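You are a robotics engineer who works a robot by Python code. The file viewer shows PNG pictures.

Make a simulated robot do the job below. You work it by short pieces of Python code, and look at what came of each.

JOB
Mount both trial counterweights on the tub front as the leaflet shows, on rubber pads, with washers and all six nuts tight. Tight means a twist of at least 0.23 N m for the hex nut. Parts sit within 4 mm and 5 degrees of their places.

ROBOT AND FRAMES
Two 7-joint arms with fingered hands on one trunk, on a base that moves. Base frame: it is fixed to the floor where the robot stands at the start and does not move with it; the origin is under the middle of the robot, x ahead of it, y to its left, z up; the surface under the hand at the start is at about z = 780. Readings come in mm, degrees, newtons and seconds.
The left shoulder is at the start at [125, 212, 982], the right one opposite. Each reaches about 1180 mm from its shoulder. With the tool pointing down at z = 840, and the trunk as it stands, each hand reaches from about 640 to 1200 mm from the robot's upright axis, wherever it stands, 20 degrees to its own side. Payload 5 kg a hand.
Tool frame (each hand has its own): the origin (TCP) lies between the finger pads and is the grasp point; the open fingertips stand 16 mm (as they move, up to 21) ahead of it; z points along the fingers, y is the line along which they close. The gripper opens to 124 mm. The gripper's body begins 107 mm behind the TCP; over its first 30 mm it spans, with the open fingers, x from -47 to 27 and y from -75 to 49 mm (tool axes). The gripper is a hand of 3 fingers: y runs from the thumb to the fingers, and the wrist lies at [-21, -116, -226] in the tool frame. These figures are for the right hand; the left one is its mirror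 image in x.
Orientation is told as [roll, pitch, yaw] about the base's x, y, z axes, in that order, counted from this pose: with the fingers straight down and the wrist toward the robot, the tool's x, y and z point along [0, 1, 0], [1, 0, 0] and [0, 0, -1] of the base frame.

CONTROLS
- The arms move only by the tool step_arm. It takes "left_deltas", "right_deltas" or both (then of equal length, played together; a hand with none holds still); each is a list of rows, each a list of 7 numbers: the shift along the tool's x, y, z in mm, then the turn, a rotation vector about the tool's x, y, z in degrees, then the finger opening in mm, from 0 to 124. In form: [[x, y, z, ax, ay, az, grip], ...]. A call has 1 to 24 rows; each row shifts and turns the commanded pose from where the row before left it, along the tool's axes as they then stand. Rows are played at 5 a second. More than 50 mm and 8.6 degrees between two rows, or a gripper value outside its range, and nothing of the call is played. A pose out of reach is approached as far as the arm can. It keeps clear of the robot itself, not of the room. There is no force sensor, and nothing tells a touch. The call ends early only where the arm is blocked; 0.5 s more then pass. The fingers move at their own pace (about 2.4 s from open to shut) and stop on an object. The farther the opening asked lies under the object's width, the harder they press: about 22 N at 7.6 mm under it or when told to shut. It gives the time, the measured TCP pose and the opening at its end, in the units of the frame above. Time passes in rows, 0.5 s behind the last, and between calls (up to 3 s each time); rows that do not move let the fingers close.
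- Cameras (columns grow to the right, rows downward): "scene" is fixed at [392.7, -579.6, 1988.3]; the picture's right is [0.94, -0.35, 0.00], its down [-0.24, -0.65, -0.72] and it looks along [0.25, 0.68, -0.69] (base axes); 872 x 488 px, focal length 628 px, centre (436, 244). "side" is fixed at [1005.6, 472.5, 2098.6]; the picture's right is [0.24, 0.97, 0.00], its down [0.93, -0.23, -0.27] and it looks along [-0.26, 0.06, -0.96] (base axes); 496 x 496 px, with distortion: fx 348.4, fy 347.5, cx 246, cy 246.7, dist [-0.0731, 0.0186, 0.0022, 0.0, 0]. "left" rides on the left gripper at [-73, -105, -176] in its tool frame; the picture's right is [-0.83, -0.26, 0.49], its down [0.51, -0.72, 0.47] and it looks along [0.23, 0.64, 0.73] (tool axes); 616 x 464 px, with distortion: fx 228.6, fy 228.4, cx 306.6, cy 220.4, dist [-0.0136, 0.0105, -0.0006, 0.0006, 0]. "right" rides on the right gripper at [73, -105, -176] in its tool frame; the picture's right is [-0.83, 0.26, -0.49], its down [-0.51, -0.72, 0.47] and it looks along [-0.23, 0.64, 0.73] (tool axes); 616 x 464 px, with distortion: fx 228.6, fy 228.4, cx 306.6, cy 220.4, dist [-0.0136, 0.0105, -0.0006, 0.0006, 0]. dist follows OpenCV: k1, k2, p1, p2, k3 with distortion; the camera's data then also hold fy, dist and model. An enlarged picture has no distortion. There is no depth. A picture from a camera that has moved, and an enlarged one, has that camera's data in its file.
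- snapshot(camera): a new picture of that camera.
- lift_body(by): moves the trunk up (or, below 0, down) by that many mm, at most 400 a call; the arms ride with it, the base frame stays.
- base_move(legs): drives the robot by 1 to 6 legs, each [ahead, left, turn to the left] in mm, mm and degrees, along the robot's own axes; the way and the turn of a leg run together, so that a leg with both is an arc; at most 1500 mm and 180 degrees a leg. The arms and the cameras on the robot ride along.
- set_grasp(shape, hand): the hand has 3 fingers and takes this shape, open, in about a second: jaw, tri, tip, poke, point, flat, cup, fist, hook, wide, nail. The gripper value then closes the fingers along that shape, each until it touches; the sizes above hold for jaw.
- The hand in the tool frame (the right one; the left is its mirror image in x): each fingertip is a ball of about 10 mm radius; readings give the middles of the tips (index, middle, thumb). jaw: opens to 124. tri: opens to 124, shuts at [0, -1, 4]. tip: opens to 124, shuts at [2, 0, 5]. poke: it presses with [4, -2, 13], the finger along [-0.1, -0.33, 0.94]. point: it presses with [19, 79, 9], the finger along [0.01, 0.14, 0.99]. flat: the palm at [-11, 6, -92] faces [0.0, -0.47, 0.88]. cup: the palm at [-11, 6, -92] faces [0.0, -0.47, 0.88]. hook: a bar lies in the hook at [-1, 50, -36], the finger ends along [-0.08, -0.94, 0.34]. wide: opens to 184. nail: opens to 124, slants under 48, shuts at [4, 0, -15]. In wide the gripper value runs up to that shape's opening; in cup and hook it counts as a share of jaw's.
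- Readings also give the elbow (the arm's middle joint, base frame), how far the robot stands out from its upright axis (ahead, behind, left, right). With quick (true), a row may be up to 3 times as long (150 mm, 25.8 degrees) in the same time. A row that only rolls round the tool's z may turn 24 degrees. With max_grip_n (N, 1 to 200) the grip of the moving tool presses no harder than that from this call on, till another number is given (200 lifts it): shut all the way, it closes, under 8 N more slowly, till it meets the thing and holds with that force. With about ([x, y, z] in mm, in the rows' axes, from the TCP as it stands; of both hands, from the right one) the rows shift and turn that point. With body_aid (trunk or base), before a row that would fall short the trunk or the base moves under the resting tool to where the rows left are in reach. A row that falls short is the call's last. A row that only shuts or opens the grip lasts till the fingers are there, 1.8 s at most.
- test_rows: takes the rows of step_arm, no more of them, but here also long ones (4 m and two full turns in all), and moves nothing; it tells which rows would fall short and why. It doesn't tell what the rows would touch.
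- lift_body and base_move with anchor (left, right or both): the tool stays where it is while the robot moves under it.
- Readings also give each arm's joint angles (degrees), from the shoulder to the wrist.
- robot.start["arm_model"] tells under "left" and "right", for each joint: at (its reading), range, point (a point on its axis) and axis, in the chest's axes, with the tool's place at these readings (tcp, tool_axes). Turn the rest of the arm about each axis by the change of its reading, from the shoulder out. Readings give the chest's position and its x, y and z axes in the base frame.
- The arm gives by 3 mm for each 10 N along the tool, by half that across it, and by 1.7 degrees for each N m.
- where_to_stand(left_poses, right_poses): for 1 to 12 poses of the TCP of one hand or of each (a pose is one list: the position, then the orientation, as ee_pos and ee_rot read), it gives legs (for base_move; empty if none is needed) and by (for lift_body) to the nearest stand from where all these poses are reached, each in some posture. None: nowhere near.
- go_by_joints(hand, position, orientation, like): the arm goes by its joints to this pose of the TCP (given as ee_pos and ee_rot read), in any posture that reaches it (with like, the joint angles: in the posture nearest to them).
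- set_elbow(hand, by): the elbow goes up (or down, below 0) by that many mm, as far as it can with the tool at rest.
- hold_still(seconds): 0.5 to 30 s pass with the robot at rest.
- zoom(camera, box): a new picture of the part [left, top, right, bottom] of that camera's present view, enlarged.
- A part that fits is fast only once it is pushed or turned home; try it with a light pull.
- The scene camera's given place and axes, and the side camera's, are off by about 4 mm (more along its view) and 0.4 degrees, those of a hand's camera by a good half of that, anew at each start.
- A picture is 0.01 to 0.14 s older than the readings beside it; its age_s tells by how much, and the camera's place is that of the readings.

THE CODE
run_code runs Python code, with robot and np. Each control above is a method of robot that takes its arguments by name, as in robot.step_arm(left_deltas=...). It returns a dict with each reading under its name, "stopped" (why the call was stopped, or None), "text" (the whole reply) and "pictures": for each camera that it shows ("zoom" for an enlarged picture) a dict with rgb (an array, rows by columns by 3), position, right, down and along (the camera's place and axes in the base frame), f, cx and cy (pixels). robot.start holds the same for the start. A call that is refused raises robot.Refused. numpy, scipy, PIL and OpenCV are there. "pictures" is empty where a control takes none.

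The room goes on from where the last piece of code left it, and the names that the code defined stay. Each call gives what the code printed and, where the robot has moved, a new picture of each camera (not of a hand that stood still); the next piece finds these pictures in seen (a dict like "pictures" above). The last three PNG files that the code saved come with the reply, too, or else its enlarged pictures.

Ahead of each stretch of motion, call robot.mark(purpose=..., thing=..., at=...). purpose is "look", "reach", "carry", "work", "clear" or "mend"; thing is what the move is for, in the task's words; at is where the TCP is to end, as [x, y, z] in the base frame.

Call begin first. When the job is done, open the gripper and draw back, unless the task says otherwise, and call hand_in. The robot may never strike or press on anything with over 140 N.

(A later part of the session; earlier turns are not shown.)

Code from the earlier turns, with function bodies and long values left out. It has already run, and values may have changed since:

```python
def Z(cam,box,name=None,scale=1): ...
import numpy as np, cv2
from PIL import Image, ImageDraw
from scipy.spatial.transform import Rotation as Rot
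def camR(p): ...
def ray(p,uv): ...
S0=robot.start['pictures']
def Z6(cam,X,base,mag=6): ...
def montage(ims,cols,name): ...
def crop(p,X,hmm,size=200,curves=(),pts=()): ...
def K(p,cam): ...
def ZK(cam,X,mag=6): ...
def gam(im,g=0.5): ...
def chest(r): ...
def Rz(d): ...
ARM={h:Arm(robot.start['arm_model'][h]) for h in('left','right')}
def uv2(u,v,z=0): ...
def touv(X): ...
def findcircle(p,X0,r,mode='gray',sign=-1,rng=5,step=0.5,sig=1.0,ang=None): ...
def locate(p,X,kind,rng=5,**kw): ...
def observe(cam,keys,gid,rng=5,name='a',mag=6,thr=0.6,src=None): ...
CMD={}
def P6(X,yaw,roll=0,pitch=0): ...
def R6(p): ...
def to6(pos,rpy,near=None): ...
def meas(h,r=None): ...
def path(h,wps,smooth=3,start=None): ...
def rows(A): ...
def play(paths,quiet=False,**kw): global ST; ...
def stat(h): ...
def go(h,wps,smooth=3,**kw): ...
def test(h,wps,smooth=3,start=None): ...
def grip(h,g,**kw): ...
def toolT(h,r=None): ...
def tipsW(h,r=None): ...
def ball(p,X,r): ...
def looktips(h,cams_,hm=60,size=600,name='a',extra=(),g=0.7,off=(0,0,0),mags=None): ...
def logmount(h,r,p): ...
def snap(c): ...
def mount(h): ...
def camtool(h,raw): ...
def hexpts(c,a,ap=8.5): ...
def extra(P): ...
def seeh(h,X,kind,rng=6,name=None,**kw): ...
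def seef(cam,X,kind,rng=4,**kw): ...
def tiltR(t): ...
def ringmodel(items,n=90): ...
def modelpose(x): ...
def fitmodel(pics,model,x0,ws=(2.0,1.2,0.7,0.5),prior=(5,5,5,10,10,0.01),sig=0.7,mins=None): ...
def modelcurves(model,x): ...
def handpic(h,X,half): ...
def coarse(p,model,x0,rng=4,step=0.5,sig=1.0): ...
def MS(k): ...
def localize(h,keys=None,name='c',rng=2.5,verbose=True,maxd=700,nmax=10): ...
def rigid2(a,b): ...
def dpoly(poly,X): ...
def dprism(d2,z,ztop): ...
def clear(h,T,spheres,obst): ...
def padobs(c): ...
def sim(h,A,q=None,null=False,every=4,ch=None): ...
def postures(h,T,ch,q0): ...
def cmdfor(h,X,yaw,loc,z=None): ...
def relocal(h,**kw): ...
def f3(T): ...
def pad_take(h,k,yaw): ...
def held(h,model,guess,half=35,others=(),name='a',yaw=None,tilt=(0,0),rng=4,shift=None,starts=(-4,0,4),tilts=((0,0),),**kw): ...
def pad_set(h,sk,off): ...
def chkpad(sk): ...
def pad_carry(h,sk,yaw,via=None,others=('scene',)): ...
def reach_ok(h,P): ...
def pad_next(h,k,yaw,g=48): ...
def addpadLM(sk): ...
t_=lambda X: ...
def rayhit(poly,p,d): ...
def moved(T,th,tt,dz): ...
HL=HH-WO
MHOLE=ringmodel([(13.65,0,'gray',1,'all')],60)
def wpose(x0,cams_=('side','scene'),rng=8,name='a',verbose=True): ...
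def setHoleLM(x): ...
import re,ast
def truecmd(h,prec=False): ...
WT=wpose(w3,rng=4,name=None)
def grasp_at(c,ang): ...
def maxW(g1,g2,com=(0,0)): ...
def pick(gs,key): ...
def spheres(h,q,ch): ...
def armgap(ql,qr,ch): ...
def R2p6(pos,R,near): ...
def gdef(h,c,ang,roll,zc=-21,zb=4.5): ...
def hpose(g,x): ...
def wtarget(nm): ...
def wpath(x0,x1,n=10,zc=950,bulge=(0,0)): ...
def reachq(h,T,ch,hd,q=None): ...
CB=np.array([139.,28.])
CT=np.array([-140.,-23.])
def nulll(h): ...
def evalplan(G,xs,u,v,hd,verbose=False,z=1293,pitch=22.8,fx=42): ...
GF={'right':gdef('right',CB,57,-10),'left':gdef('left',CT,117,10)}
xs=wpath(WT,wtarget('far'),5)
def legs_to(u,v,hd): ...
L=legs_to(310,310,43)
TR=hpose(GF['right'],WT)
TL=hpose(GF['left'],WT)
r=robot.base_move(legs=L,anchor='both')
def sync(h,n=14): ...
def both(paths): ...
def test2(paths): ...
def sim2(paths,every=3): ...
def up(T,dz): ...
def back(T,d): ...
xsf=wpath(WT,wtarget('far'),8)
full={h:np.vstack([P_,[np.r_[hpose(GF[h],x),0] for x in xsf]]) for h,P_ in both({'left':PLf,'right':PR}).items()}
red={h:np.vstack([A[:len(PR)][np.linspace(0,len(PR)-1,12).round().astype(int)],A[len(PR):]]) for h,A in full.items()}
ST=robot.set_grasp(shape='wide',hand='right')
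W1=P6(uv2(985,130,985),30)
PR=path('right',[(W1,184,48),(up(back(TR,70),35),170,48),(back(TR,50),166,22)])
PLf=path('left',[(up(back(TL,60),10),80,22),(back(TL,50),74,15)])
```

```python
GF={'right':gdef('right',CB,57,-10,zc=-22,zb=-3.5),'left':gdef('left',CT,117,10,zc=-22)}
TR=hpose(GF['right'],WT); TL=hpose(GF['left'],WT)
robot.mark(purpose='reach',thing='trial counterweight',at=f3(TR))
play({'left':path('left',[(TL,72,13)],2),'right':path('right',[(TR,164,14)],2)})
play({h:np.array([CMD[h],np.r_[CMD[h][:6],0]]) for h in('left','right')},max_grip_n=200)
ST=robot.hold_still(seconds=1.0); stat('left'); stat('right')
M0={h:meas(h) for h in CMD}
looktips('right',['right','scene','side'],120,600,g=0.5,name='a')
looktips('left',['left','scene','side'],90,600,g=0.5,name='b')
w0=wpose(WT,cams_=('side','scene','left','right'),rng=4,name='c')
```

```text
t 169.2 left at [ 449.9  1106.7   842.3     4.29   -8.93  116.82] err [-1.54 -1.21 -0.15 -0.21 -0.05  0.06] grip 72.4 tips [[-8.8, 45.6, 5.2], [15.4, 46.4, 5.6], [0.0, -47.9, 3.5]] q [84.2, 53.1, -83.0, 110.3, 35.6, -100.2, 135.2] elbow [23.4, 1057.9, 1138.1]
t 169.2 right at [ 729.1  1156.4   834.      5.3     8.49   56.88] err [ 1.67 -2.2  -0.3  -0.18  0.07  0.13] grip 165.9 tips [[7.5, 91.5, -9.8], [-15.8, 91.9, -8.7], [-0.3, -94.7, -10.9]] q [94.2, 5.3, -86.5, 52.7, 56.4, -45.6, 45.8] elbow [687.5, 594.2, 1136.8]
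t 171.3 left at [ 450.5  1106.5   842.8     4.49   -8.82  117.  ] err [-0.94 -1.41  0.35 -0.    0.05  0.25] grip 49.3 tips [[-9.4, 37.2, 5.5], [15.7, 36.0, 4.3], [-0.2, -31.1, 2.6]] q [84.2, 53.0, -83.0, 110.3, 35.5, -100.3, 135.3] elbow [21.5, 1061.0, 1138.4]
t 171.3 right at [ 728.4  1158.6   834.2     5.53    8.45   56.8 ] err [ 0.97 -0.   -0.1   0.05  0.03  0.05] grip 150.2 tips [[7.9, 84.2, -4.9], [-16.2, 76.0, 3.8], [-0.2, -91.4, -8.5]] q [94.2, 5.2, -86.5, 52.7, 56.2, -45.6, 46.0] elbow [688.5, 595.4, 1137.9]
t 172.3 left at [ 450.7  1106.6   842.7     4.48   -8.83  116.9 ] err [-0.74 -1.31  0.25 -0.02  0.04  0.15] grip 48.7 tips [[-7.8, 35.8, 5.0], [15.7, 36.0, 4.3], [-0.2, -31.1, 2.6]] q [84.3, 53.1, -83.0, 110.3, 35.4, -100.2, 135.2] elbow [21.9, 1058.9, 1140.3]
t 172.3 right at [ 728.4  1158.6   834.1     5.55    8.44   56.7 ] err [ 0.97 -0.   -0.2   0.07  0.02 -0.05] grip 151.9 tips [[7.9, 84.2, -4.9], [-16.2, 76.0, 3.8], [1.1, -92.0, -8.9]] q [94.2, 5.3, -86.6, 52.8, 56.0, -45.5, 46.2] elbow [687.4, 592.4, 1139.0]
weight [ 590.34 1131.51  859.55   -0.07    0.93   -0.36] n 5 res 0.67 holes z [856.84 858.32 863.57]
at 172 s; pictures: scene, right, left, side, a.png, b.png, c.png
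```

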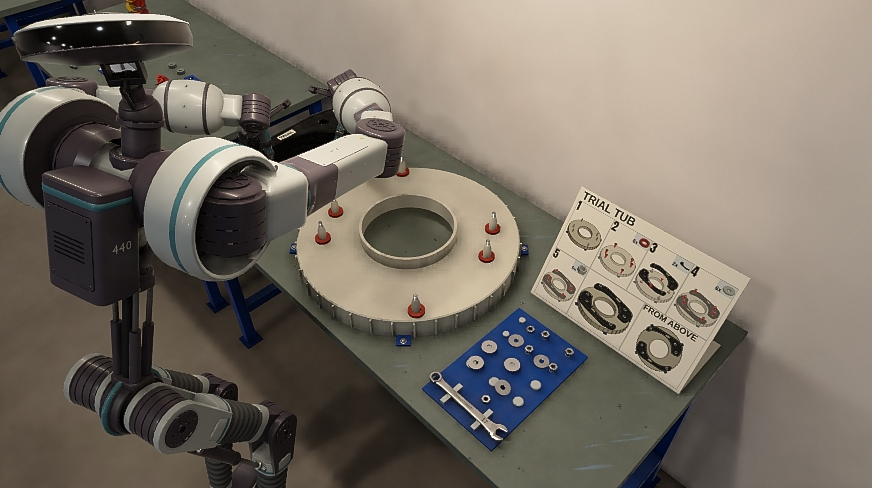

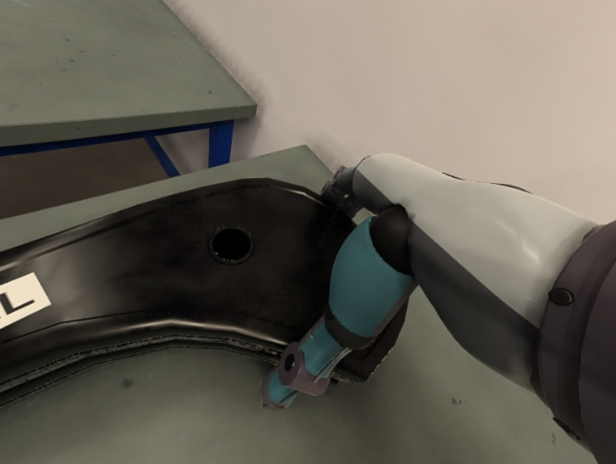

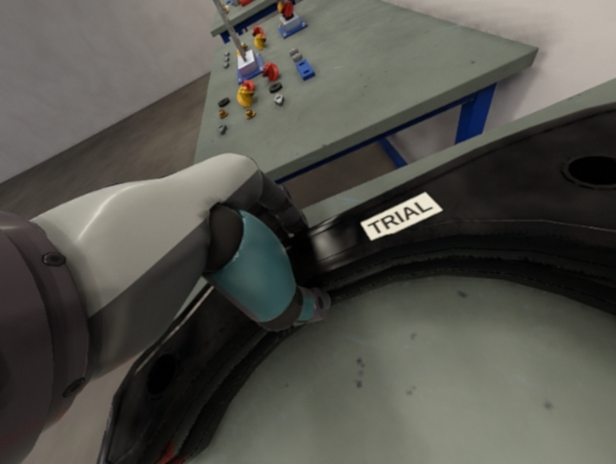

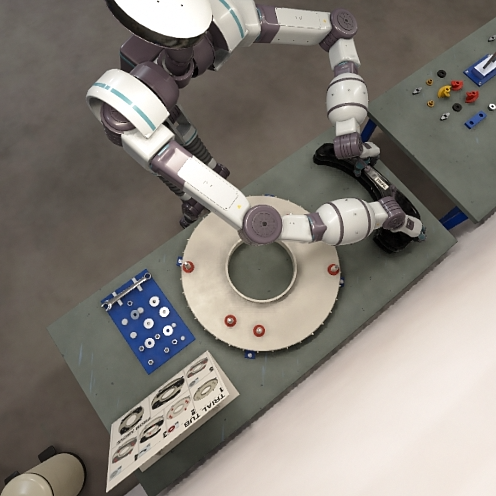

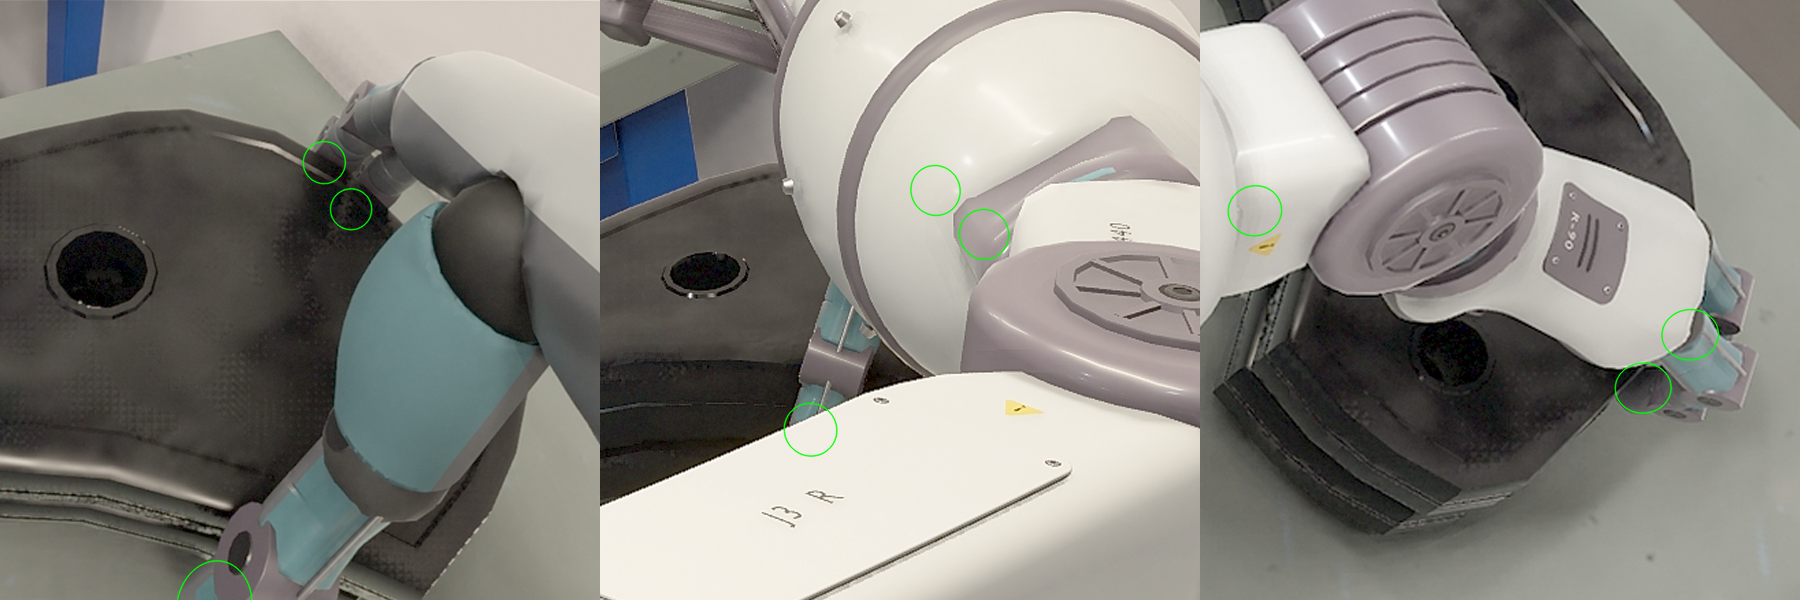

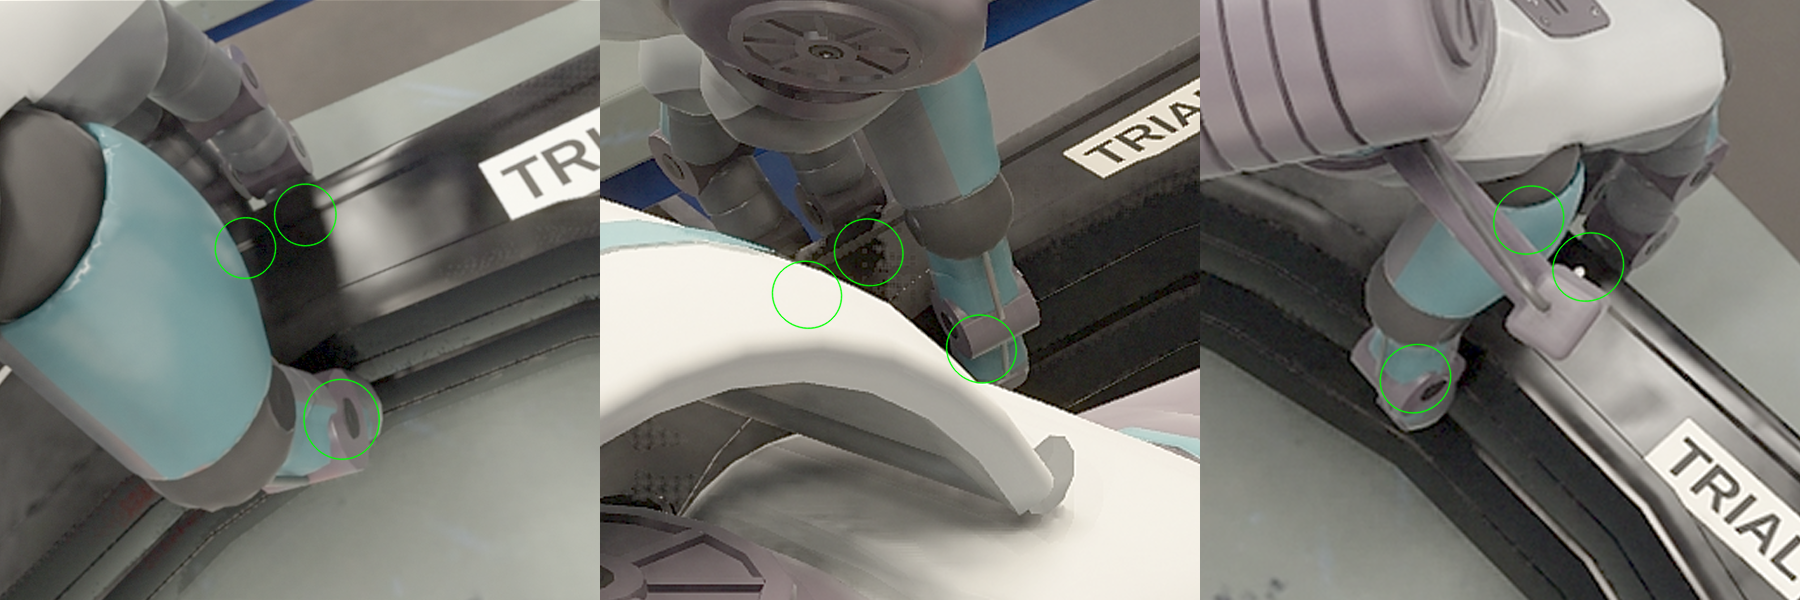

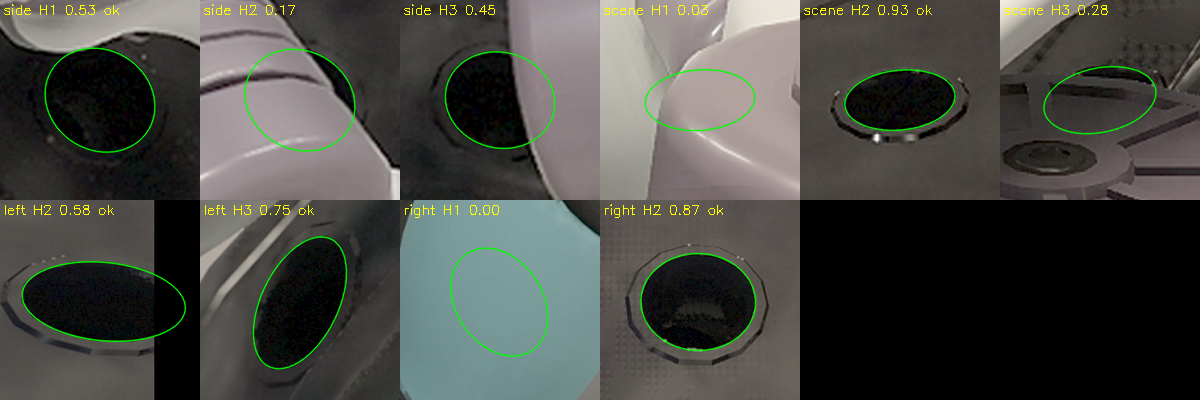

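```python
def capxyz(h,uv,p,x=11.5):
    raw=p; tc,Rc=camtool(h,raw); q=K(raw,h); o=Rc.T@(q['position']-tc); d=Rc.T@ray(q,uv)[0]
    x=x if h=='right' else -x
    return o+d*(x-o[0])/d[0]
p=Z('right',[240,300,400,420],'a',2)
p=Z('left',[250,250,370,340],'b',2)
print('124',capxyz('right',(284,333.4),S0['right']),capxyz('right',(312.8,297),S0['right'],13))
print('now',capxyz('right',(289,362),snap('right')))
t,R=toolT('right'); X=t+R@[0,-85,-25]
p=ZK('scene',X); Image.fromarray(gam(crop(p,X,60,900,[ball(p,t_,10) for t_ in tipsW('right')])[0],0.45)).save('c.png')
```

```text
124 [ 11.5  -65.36 -18.93] [ 13.   -47.49 -50.79]
now [ 11.5  -82.9  -39.16]
at 172 s; pictures: a.png, b.png, c.png
```

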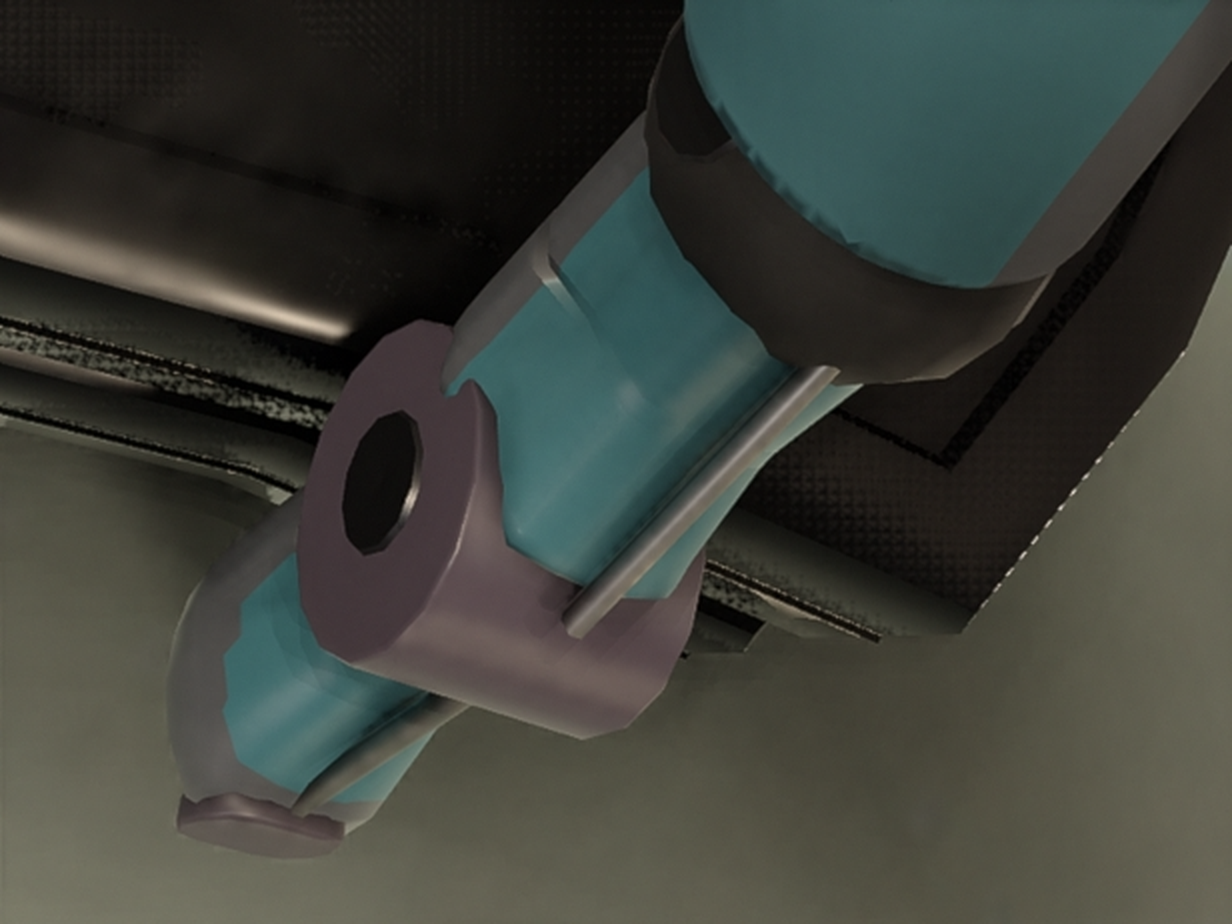

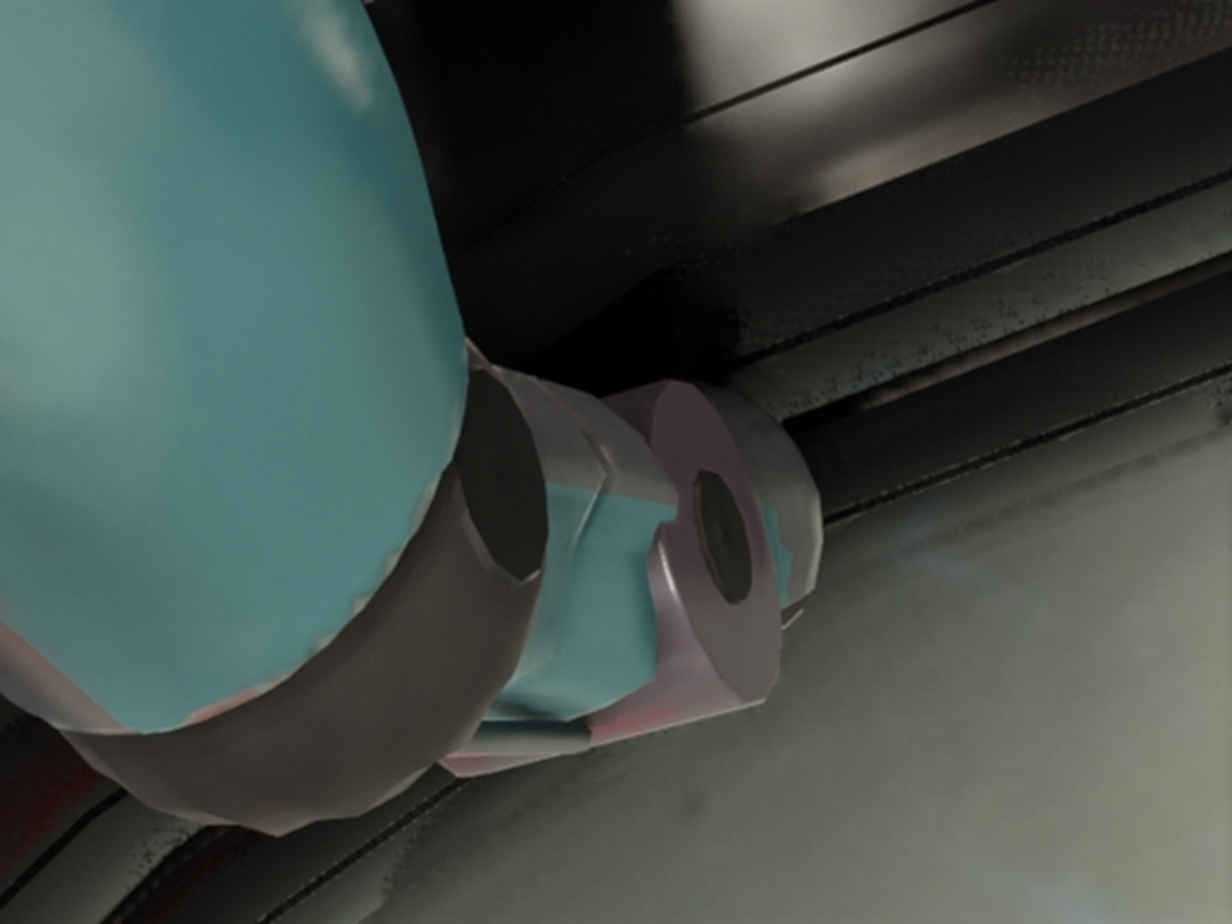

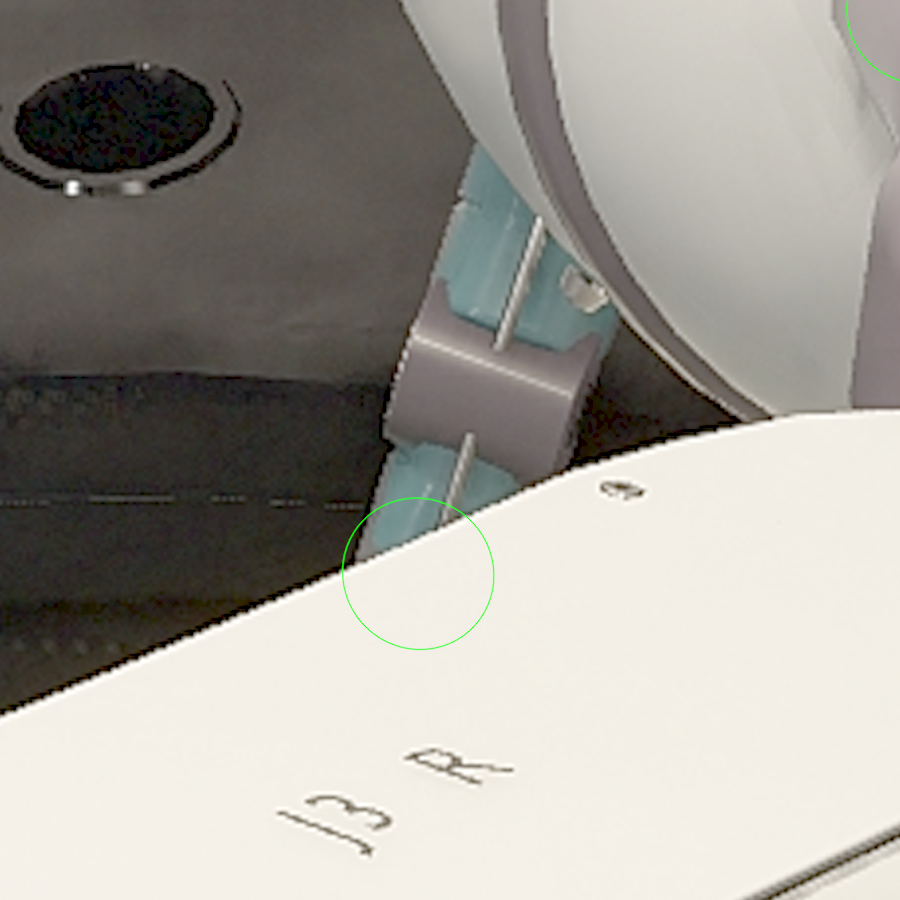

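```python
for c,a in [((153,10),45),((156,6),43),((160,0),41)]:
    b=grasp_at(np.array(c,float),a)
    for ct,at in [((-119,-12),116),((-130,-18),117),((-140,-23),118)]:
        t_=grasp_at(np.array(ct,float),at)
        b2=dict(b,cap=[b['cap'][0]*0.85,b['cap'][1]])
        print(b['c'].round(0),a,round(b['w']),b['al'],t_['c'].round(0),round(t_['w']),t_['al'],[ (round(maxW(b2,t_,com)[0])) for com in [(0,0),(2,-5),(5,0),(0,5),(-5,0)]],maxW(b2,t_,(2,-5))[1].round(1))
b=grasp_at(np.array((155,8.)),44); t_=grasp_at(np.array((-125,-15.)),116); print(b,t_)
def gbig(h,b,ang,roll,thumb_inner=True):
    d=np.array([np.cos(np.radians(ang)),np.sin(np.radians(ang))])
    return gdef(h,b['c']-d*13.5,ang,roll,zc=-24.5,zb=3.5)
GF={'right':gbig('right',b,44,-10),'left':gdef('left',t_['c'],116,10,zc=-22)}
TR=hpose(GF['right'],WT); TL=hpose(GF['left'],WT); print(TR,CMD['right'],TL,CMD['left'])
xsf=wpath(WT,wtarget('far'),8)
full={h:np.vstack([CMD[h],[np.r_[hpose(GF[h],x),0] for x in xsf]]) for h in GF}
sim2(full,2); test2(full)
```

```text
[153.  10.] 45 126 (11, 16) [-119.  -12.] 48 (1, 4) [63, 59, 65, 57, 61] [14.6 12.2 18.  14.7]
[153.  10.] 45 126 (11, 16) [-130.  -17.] 47 (6, 2) [60, 64, 60, 52, 59] [14.6 15.  17.8 16.2]
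[153.  10.] 45 126 (11, 16) [-140.  -23.] 47 (9, 1) [55, 63, 55, 49, 55] [14.4 16.1 14.6 18. ]
[156.   6.] 43 123 (13, 14) [-119.  -12.] 48 (1, 4) [62, 62, 63, 55, 60] [14.3 13.4 18.  16.8]
[156.   6.] 43 123 (13, 14) [-130.  -17.] 47 (6, 2) [57, 66, 57, 51, 57] [13.6 16.4 17.8 18. ]
[156.   6.] 43 123 (13, 14) [-140.  -23.] 47 (9, 1) [53, 60, 53, 47, 53] [11.9 16.6 14.  18. ]
[160.  -0.] 41 120 (14, 13) [-119.  -12.] 48 (1, 4) [59, 63, 59, 52, 58] [12.1 14.8 18.  17.9]
[160.  -0.] 41 120 (14, 13) [-130.  -17.] 47 (6, 2) [54, 62, 54, 48, 54] [10.2 16.9 16.6 18. ]
[160.  -0.] 41 120 (14, 13) [-140.  -23.] 47 (9, 1) [50, 56, 50, 44, 49] [ 8.7 16.9 12.7 18. ]
{'c': array([154.32,   7.34]), 'ang': 44, 'w': np.float64(124.53485681235887), 'pts': [array([109.53, -35.91]), array([199.11,  50.6 ])], 'cap': [np.float64(16.959183637972618), np.float64(16.363815129436247)], 'al': (12, 15), 'amax': np.float64(15.849228850496573)} {'c': array([-125.17,  -14.66]), 'ang': 116, 'w': np.float64(47.0007514766556), 'pts': [array([-114.87,  -35.78]), array([-135.47,    6.47])], 'cap': [np.float64(17.823214610428185), np.float64(17.949464979451918)], 'al': (6, 4), 'amax': np.float64(14.692119330161148)}
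[ 734.13 1128.11  838.69    7.22    6.97   43.75] [ 727.43 1158.6   834.3     5.48    8.42   56.75    0.  ] [ 466.31 1116.17  842.44    4.34   -8.95  115.75] [ 451.44 1107.91  842.45    4.5    -8.87  116.75    0.  ]
0 L [  84.   53.  -83.  110.   35. -100.  135.] R [ 94.   5. -87.  53.  56. -45.  46.] 73 ('cam', 'cam') [1137, 1142] 
2 L [  91.   54.  -80.  113.   41. -105.  130.] R [100.  11. -87.  68.  49. -59.  68.] 49 ('cam', 'cam') [1185, 1176] 
4 L [ 92.  47. -83. 115.  37. -97. 118.] R [ 98.  32. -87.  94.  40. -76.  94.] 49 ('cam', 'cam') [1183, 1170] 
6 L [ 95.  37. -85. 110.  37. -87. 103.] R [ 95.  48. -86. 110.  38. -90. 113.] 49 ('cam', 'cam') [1187, 1166] 
8 L [ 97.  24. -87.  99.  40. -73.  86.] R [  92.   61.  -84.  118.   41. -100.  129.] 49 ('cam', 'cam') [1199, 1168] 
10 L [ 99.   6. -88.  78.  51. -59.  61.] R [  89.   72.  -81.  120.   47. -106.  144.] 49 ('cam', 'cam') [1219, 1176] 
11 L [ 95.   5. -90.  75.  47. -55.  62.] R [  85.   70.  -84.  117.   43. -101.  146.] 49 ('cam', 'cam') [1199, 1144] 
every row is in reach
left fingertips at the last pose, as now bent (base frame): [[961.0, 737.0, 867.0], [952.0, 759.0, 863.0], [895.0, 721.0, 868.0]]
right fingertips at the last pose, as now bent (base frame): [[972.0, 404.0, 873.0], [949.0, 397.0, 861.0], [855.0, 536.0, 876.0]]
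at 172 s; pictures: scene, side
```

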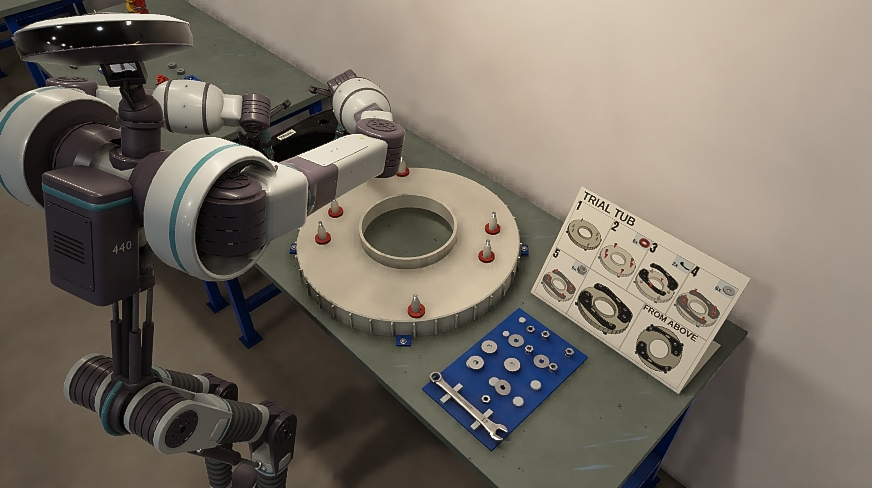

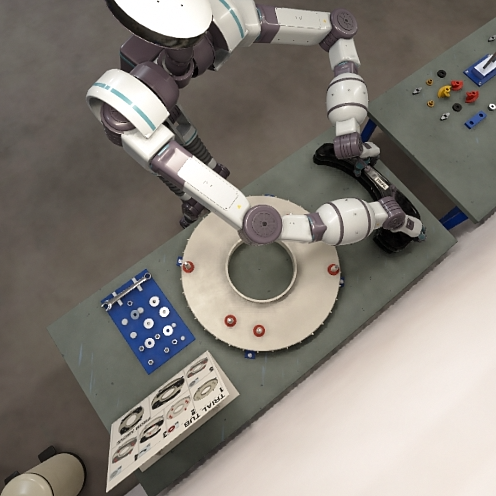

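```python
robot.mark(purpose='mend',thing='trial counterweight',at=f3(TR))
play({'left':path('left',[(CMD['left'],68,5,8,3),(TL,68,8)],2),'right':path('right',[(CMD['right'],178,5,8,3),(TR,174,8,4)],2)},quiet=True)
play({h:np.array([CMD[h],np.r_[CMD[h][:6],0]]) for h in('left','right')},max_grip_n=200,quiet=True)
ST=robot.hold_still(seconds=1.2); stat('left'); stat('right')
M0={h:meas(h) for h in CMD}
looktips('right',['right','scene','side'],120,600,g=0.5,name='a')
w0=wpose(WT,cams_=('side','scene','left','right'),rng=4,name='c')
```

```text
t 180.2 left at [ 465.1  1114.8   841.3     4.06   -8.81  115.92] err [-1.21 -1.37 -1.14 -0.28  0.14  0.16] grip 46.7 tips [[-7.2, 36.8, 5.1], [15.5, 35.3, 4.7], [-0.5, -31.3, 3.0]] q [84.5, 51.9, -82.6, 108.1, 35.5, -99.3, 133.2] elbow [31.1, 1060.1, 1140.2]
t 180.2 right at [ 736.5  1129.4   840.4     7.51    6.76   43.73] err [ 2.37  1.29  1.71  0.29 -0.21 -0.03] grip 141.2 tips [[8.5, 81.7, -5.3], [-15.0, 77.0, 1.8], [0.2, -63.9, 1.7]] q [94.2, 9.2, -87.9, 62.2, 44.6, -53.4, 68.1] elbow [707.7, 568.8, 1138.1]
weight [ 589.82 1129.35  859.34   -0.02    0.05   -0.48] n 6 res 0.53 holes z [859.21 859.27 859.56]
at 180 s; pictures: scene, right, left, side, a.png, c.png
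```

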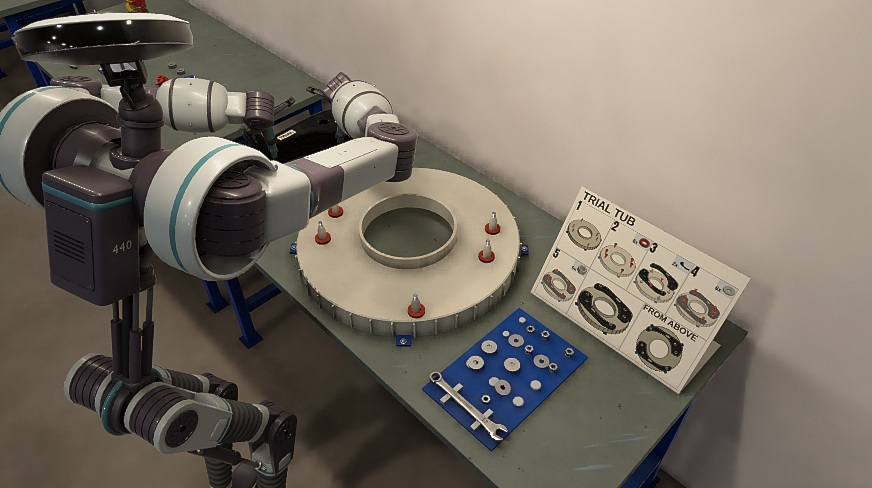

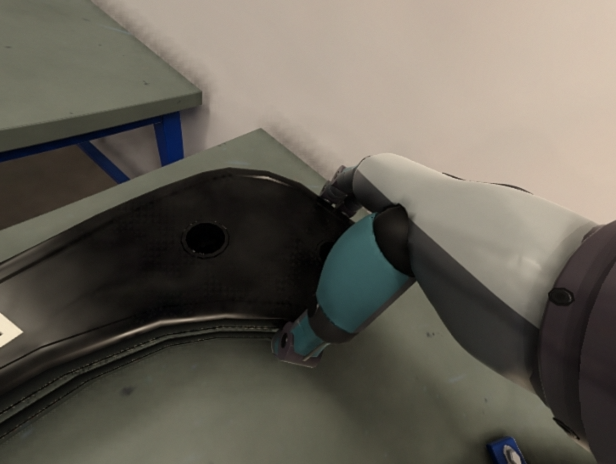

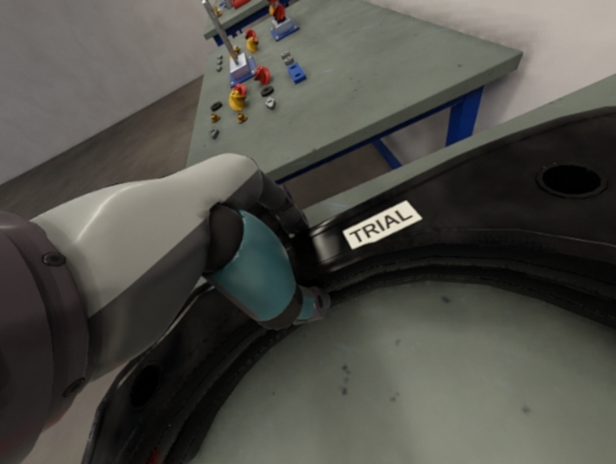

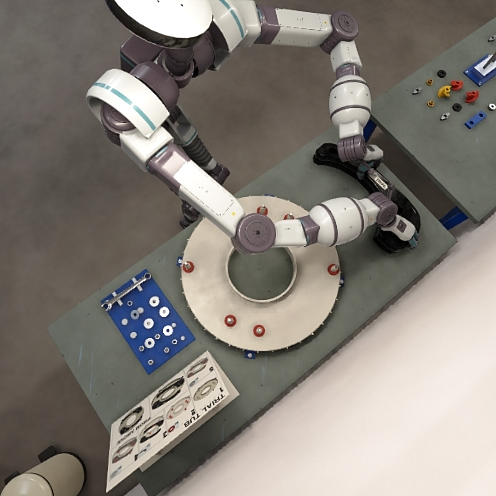

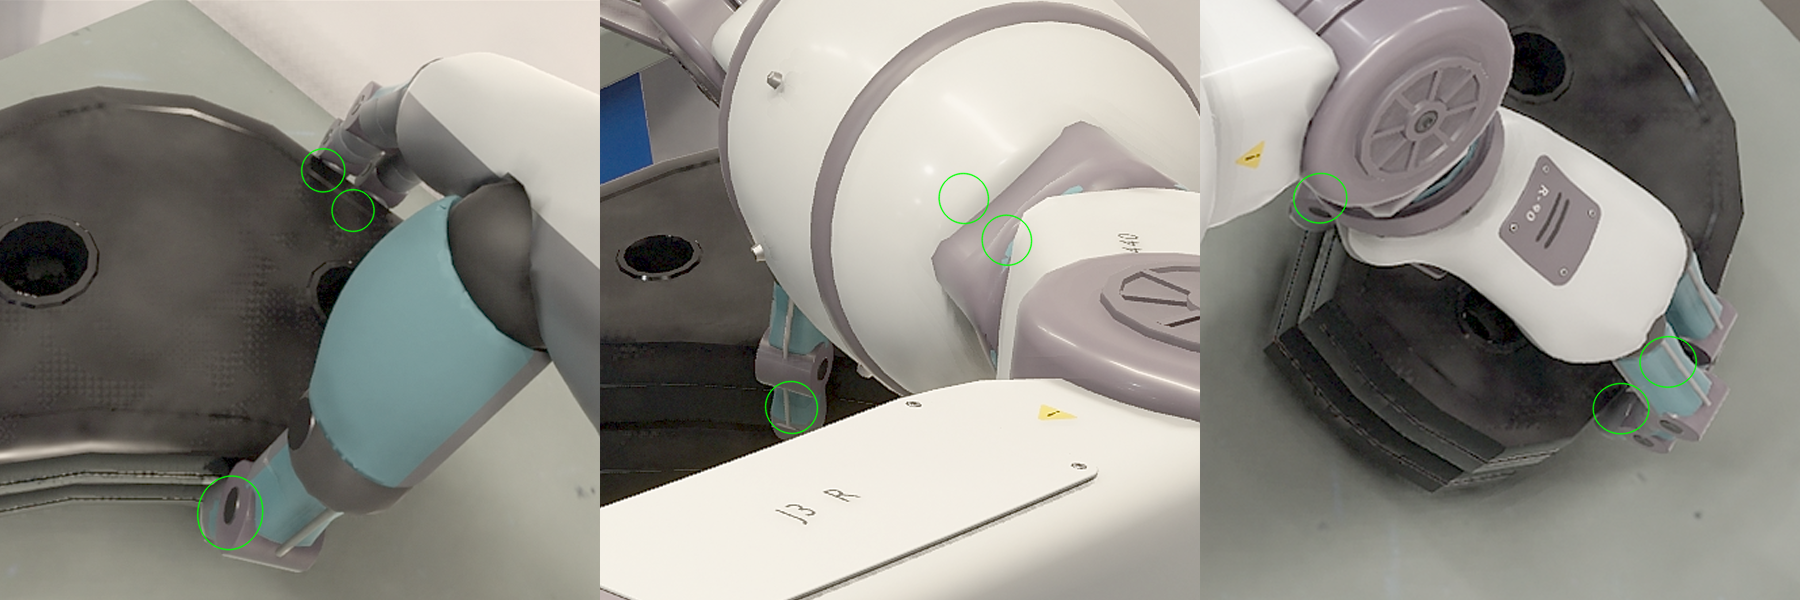

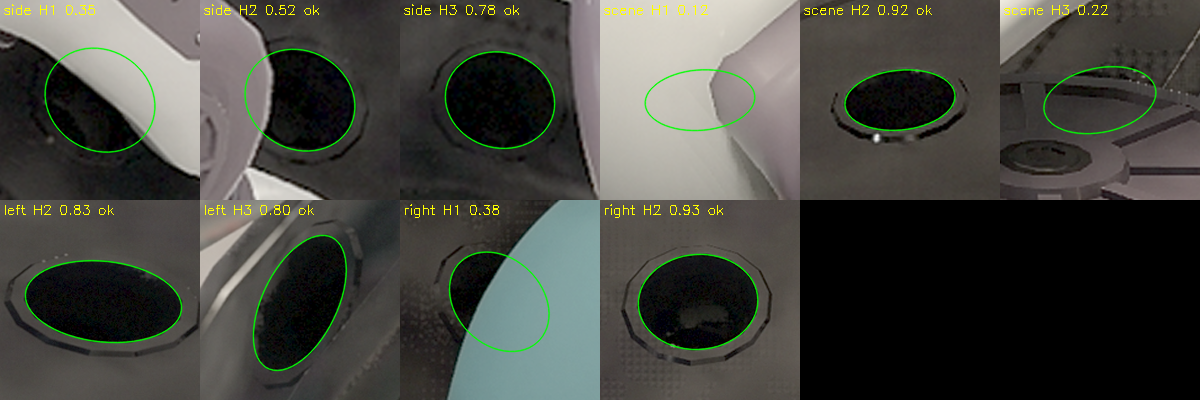

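```python
def inhand(h,i,X=None,ref=None):
    """bearing of hole i in the hand camera's own axes, and its range"""
    raw=snap(h); base=K(raw,h)
    if ref is not None: X=base['position']+ref@camR(base)
    p=K(Z6(h,X,base,2.5),h); p=dict(p,rgb=gam(p['rgb'],0.55))
    y0,_=coarse(p,MHOLE,np.r_[X,0,0,0],6,step=0.7)
    y,fr=fitmodel([p],MHOLE,y0,ws=(1.5,1.0,0.7),prior=(5,5,0.001,0.001,0.001,0.001),sig=1.2)
    return camR(base)@(y[:3]-base['position']),fr,y[:3]-X
REF={}
def setref(w,pairs):
    REF.clear()
    for h,i in pairs: REF[h,i]=inhand(h,i,X=w[:3]+modelpose(w)@HL[i])[0]
def slip():
    out=[]
    for (h,i),ref in REF.items():
        v,fr,d=inhand(h,i,ref=ref); out.append('%s H%d %s (%.2f)'%(h,i+1,d[:2].round(1),fr))
    print('shift in hand:','; '.join(out))
setref(w0,[('left',1),('left',2),('right',1)])
C0={h:CMD[h].copy() for h in CMD}
def lag():
    for h in('left','right'):
        m=meas(h); print(h,'aim rose',(CMD[h][2]-C0[h][2]).round(1),'hand moved',(m-M0[h]).round(2),'grip',ST[h+'_grip_width'],ST[h+'_fingertips'])
robot.mark(purpose='carry',thing='trial counterweight',at=f3(hpose(GF['right'],wtarget('far'))))
play({h:path(h,[(up(CMD[h],14),0,2)],2) for h in('left','right')},quiet=True); lag(); slip()
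w1=wpose(w0+[0,0,3,0,0,0],cams_=('side','scene','left','right'),rng=7,name='c')
```

```text
left aim rose 14.0 hand moved [-1.8   3.5   3.2  -0.38  0.37  0.12] grip 44.2 [[-7.2, 36.8, 5.1], [16.2, 36.0, 5.7], [1.0, -31.4, 3.6]]
right aim rose 14.0 hand moved [ 0.1  -1.3   4.4  -0.75  0.35 -0.17] grip 136.5 [[7.1, 80.4, -3.5], [-15.6, 74.0, 2.6], [-1.4, -65.4, 3.7]]
shift in hand: left H2 [-0.9 -3.7] (0.65); left H3 [2.6 1.6] (0.40); right H2 [-1.6 -2.9] (0.47)
weight [ 588.5  1129.15  859.6    -0.51    0.2    -0.88] n 4 res 0.57 holes z [859.05 858.93 861.5 ]
at 182 s; pictures: scene, right, left, side, c.png
```

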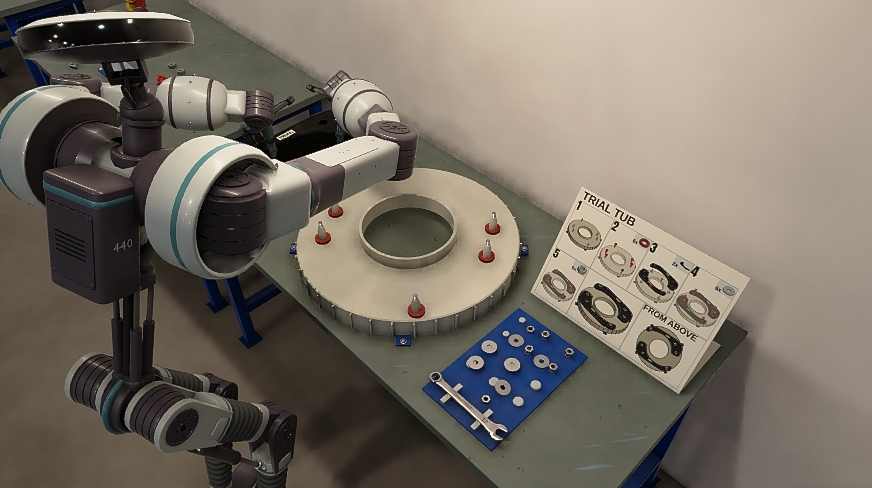

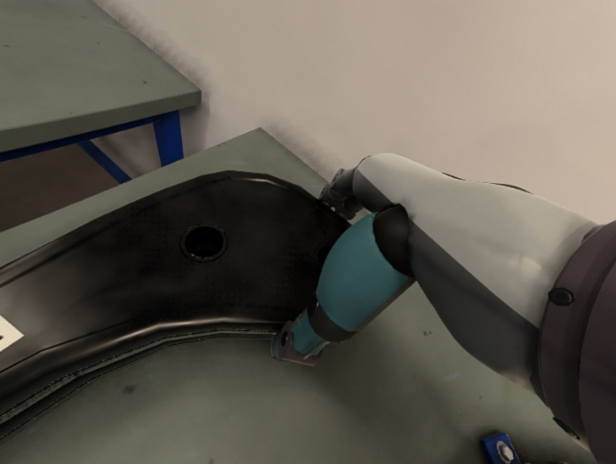

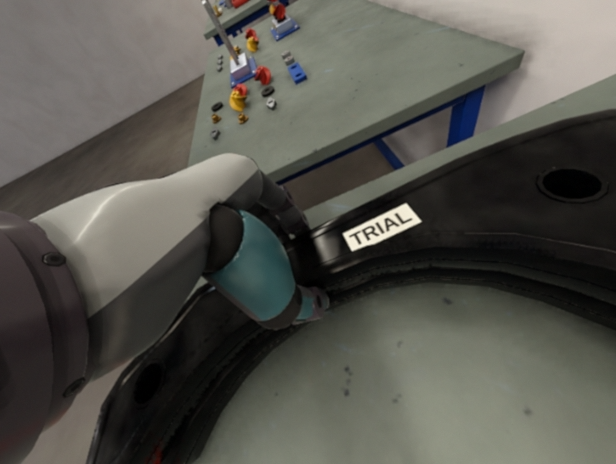

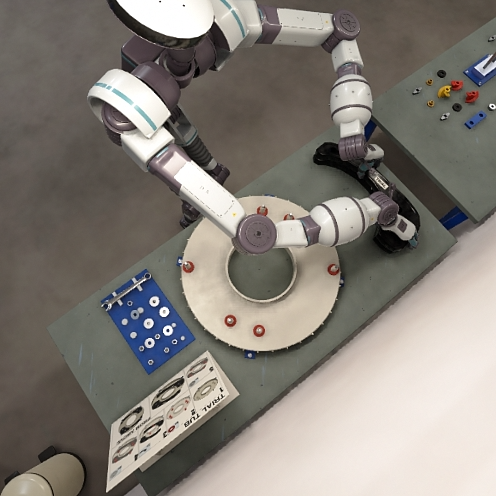

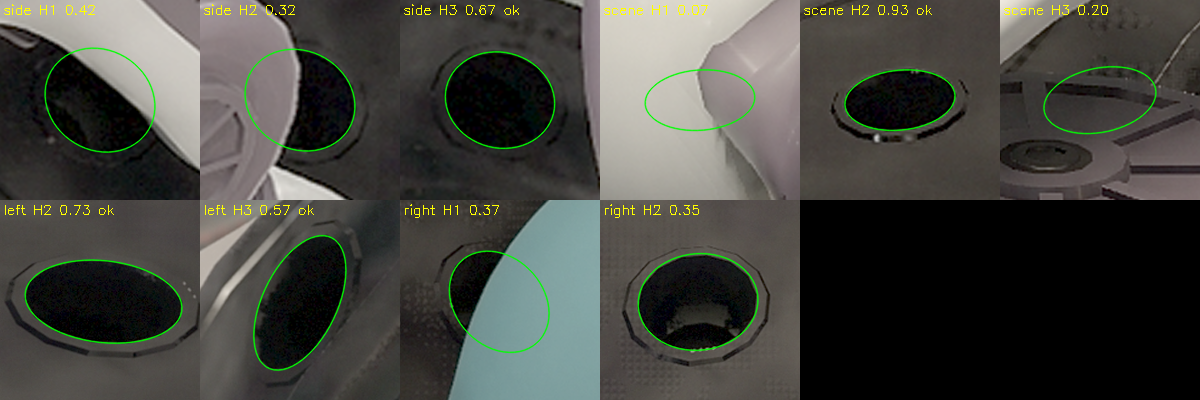

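```python
play({h:path(h,[(up(CMD[h],4),0,1.4)],1) for h in('left','right')},quiet=True); lag(); slip()
w1=wpose(w1+[0,0,1.5,0,0,0],cams_=('side','scene','left','right'),rng=7,name='c')
a=ZK('scene',[560,1110,825]); b=ZK('side',[720,1075,825]); c=ZK('side',[380,990,825])
montage([gam(crop(a,[560,1110,825],60,600)[0],0.4),gam(crop(b,[720,1075,825],60,600)[0],0.4),gam(crop(c,[380,990,825],60,600)[0],0.4)],3,'a')
```

```text
left aim rose 18.0 hand moved [ 0.    2.4   7.1  -0.4   0.36  0.02] grip 44.6 [[-7.2, 36.8, 5.1], [16.2, 36.0, 5.7], [1.0, -31.4, 3.6]]
right aim rose 18.0 hand moved [ 1.9  -2.4   6.   -0.96  0.57 -0.2 ] grip 121.4 [[7.4, 80.9, -2.0], [-15.6, 74.0, 2.6], [-1.4, -65.4, 3.7]]
shift in hand: left H2 [-3. -6.] (0.37); left H3 [4.9 2.9] (0.32); right H2 [-2.1 -3.1] (0.27)
weight [ 588.9  1129.28  859.39   -0.69    0.08   -0.9 ] n 4 res 0.51 holes z [859.19 858.71 861.2 ]
at 183 s; pictures: scene, right, left, side, c.png, a.png
```

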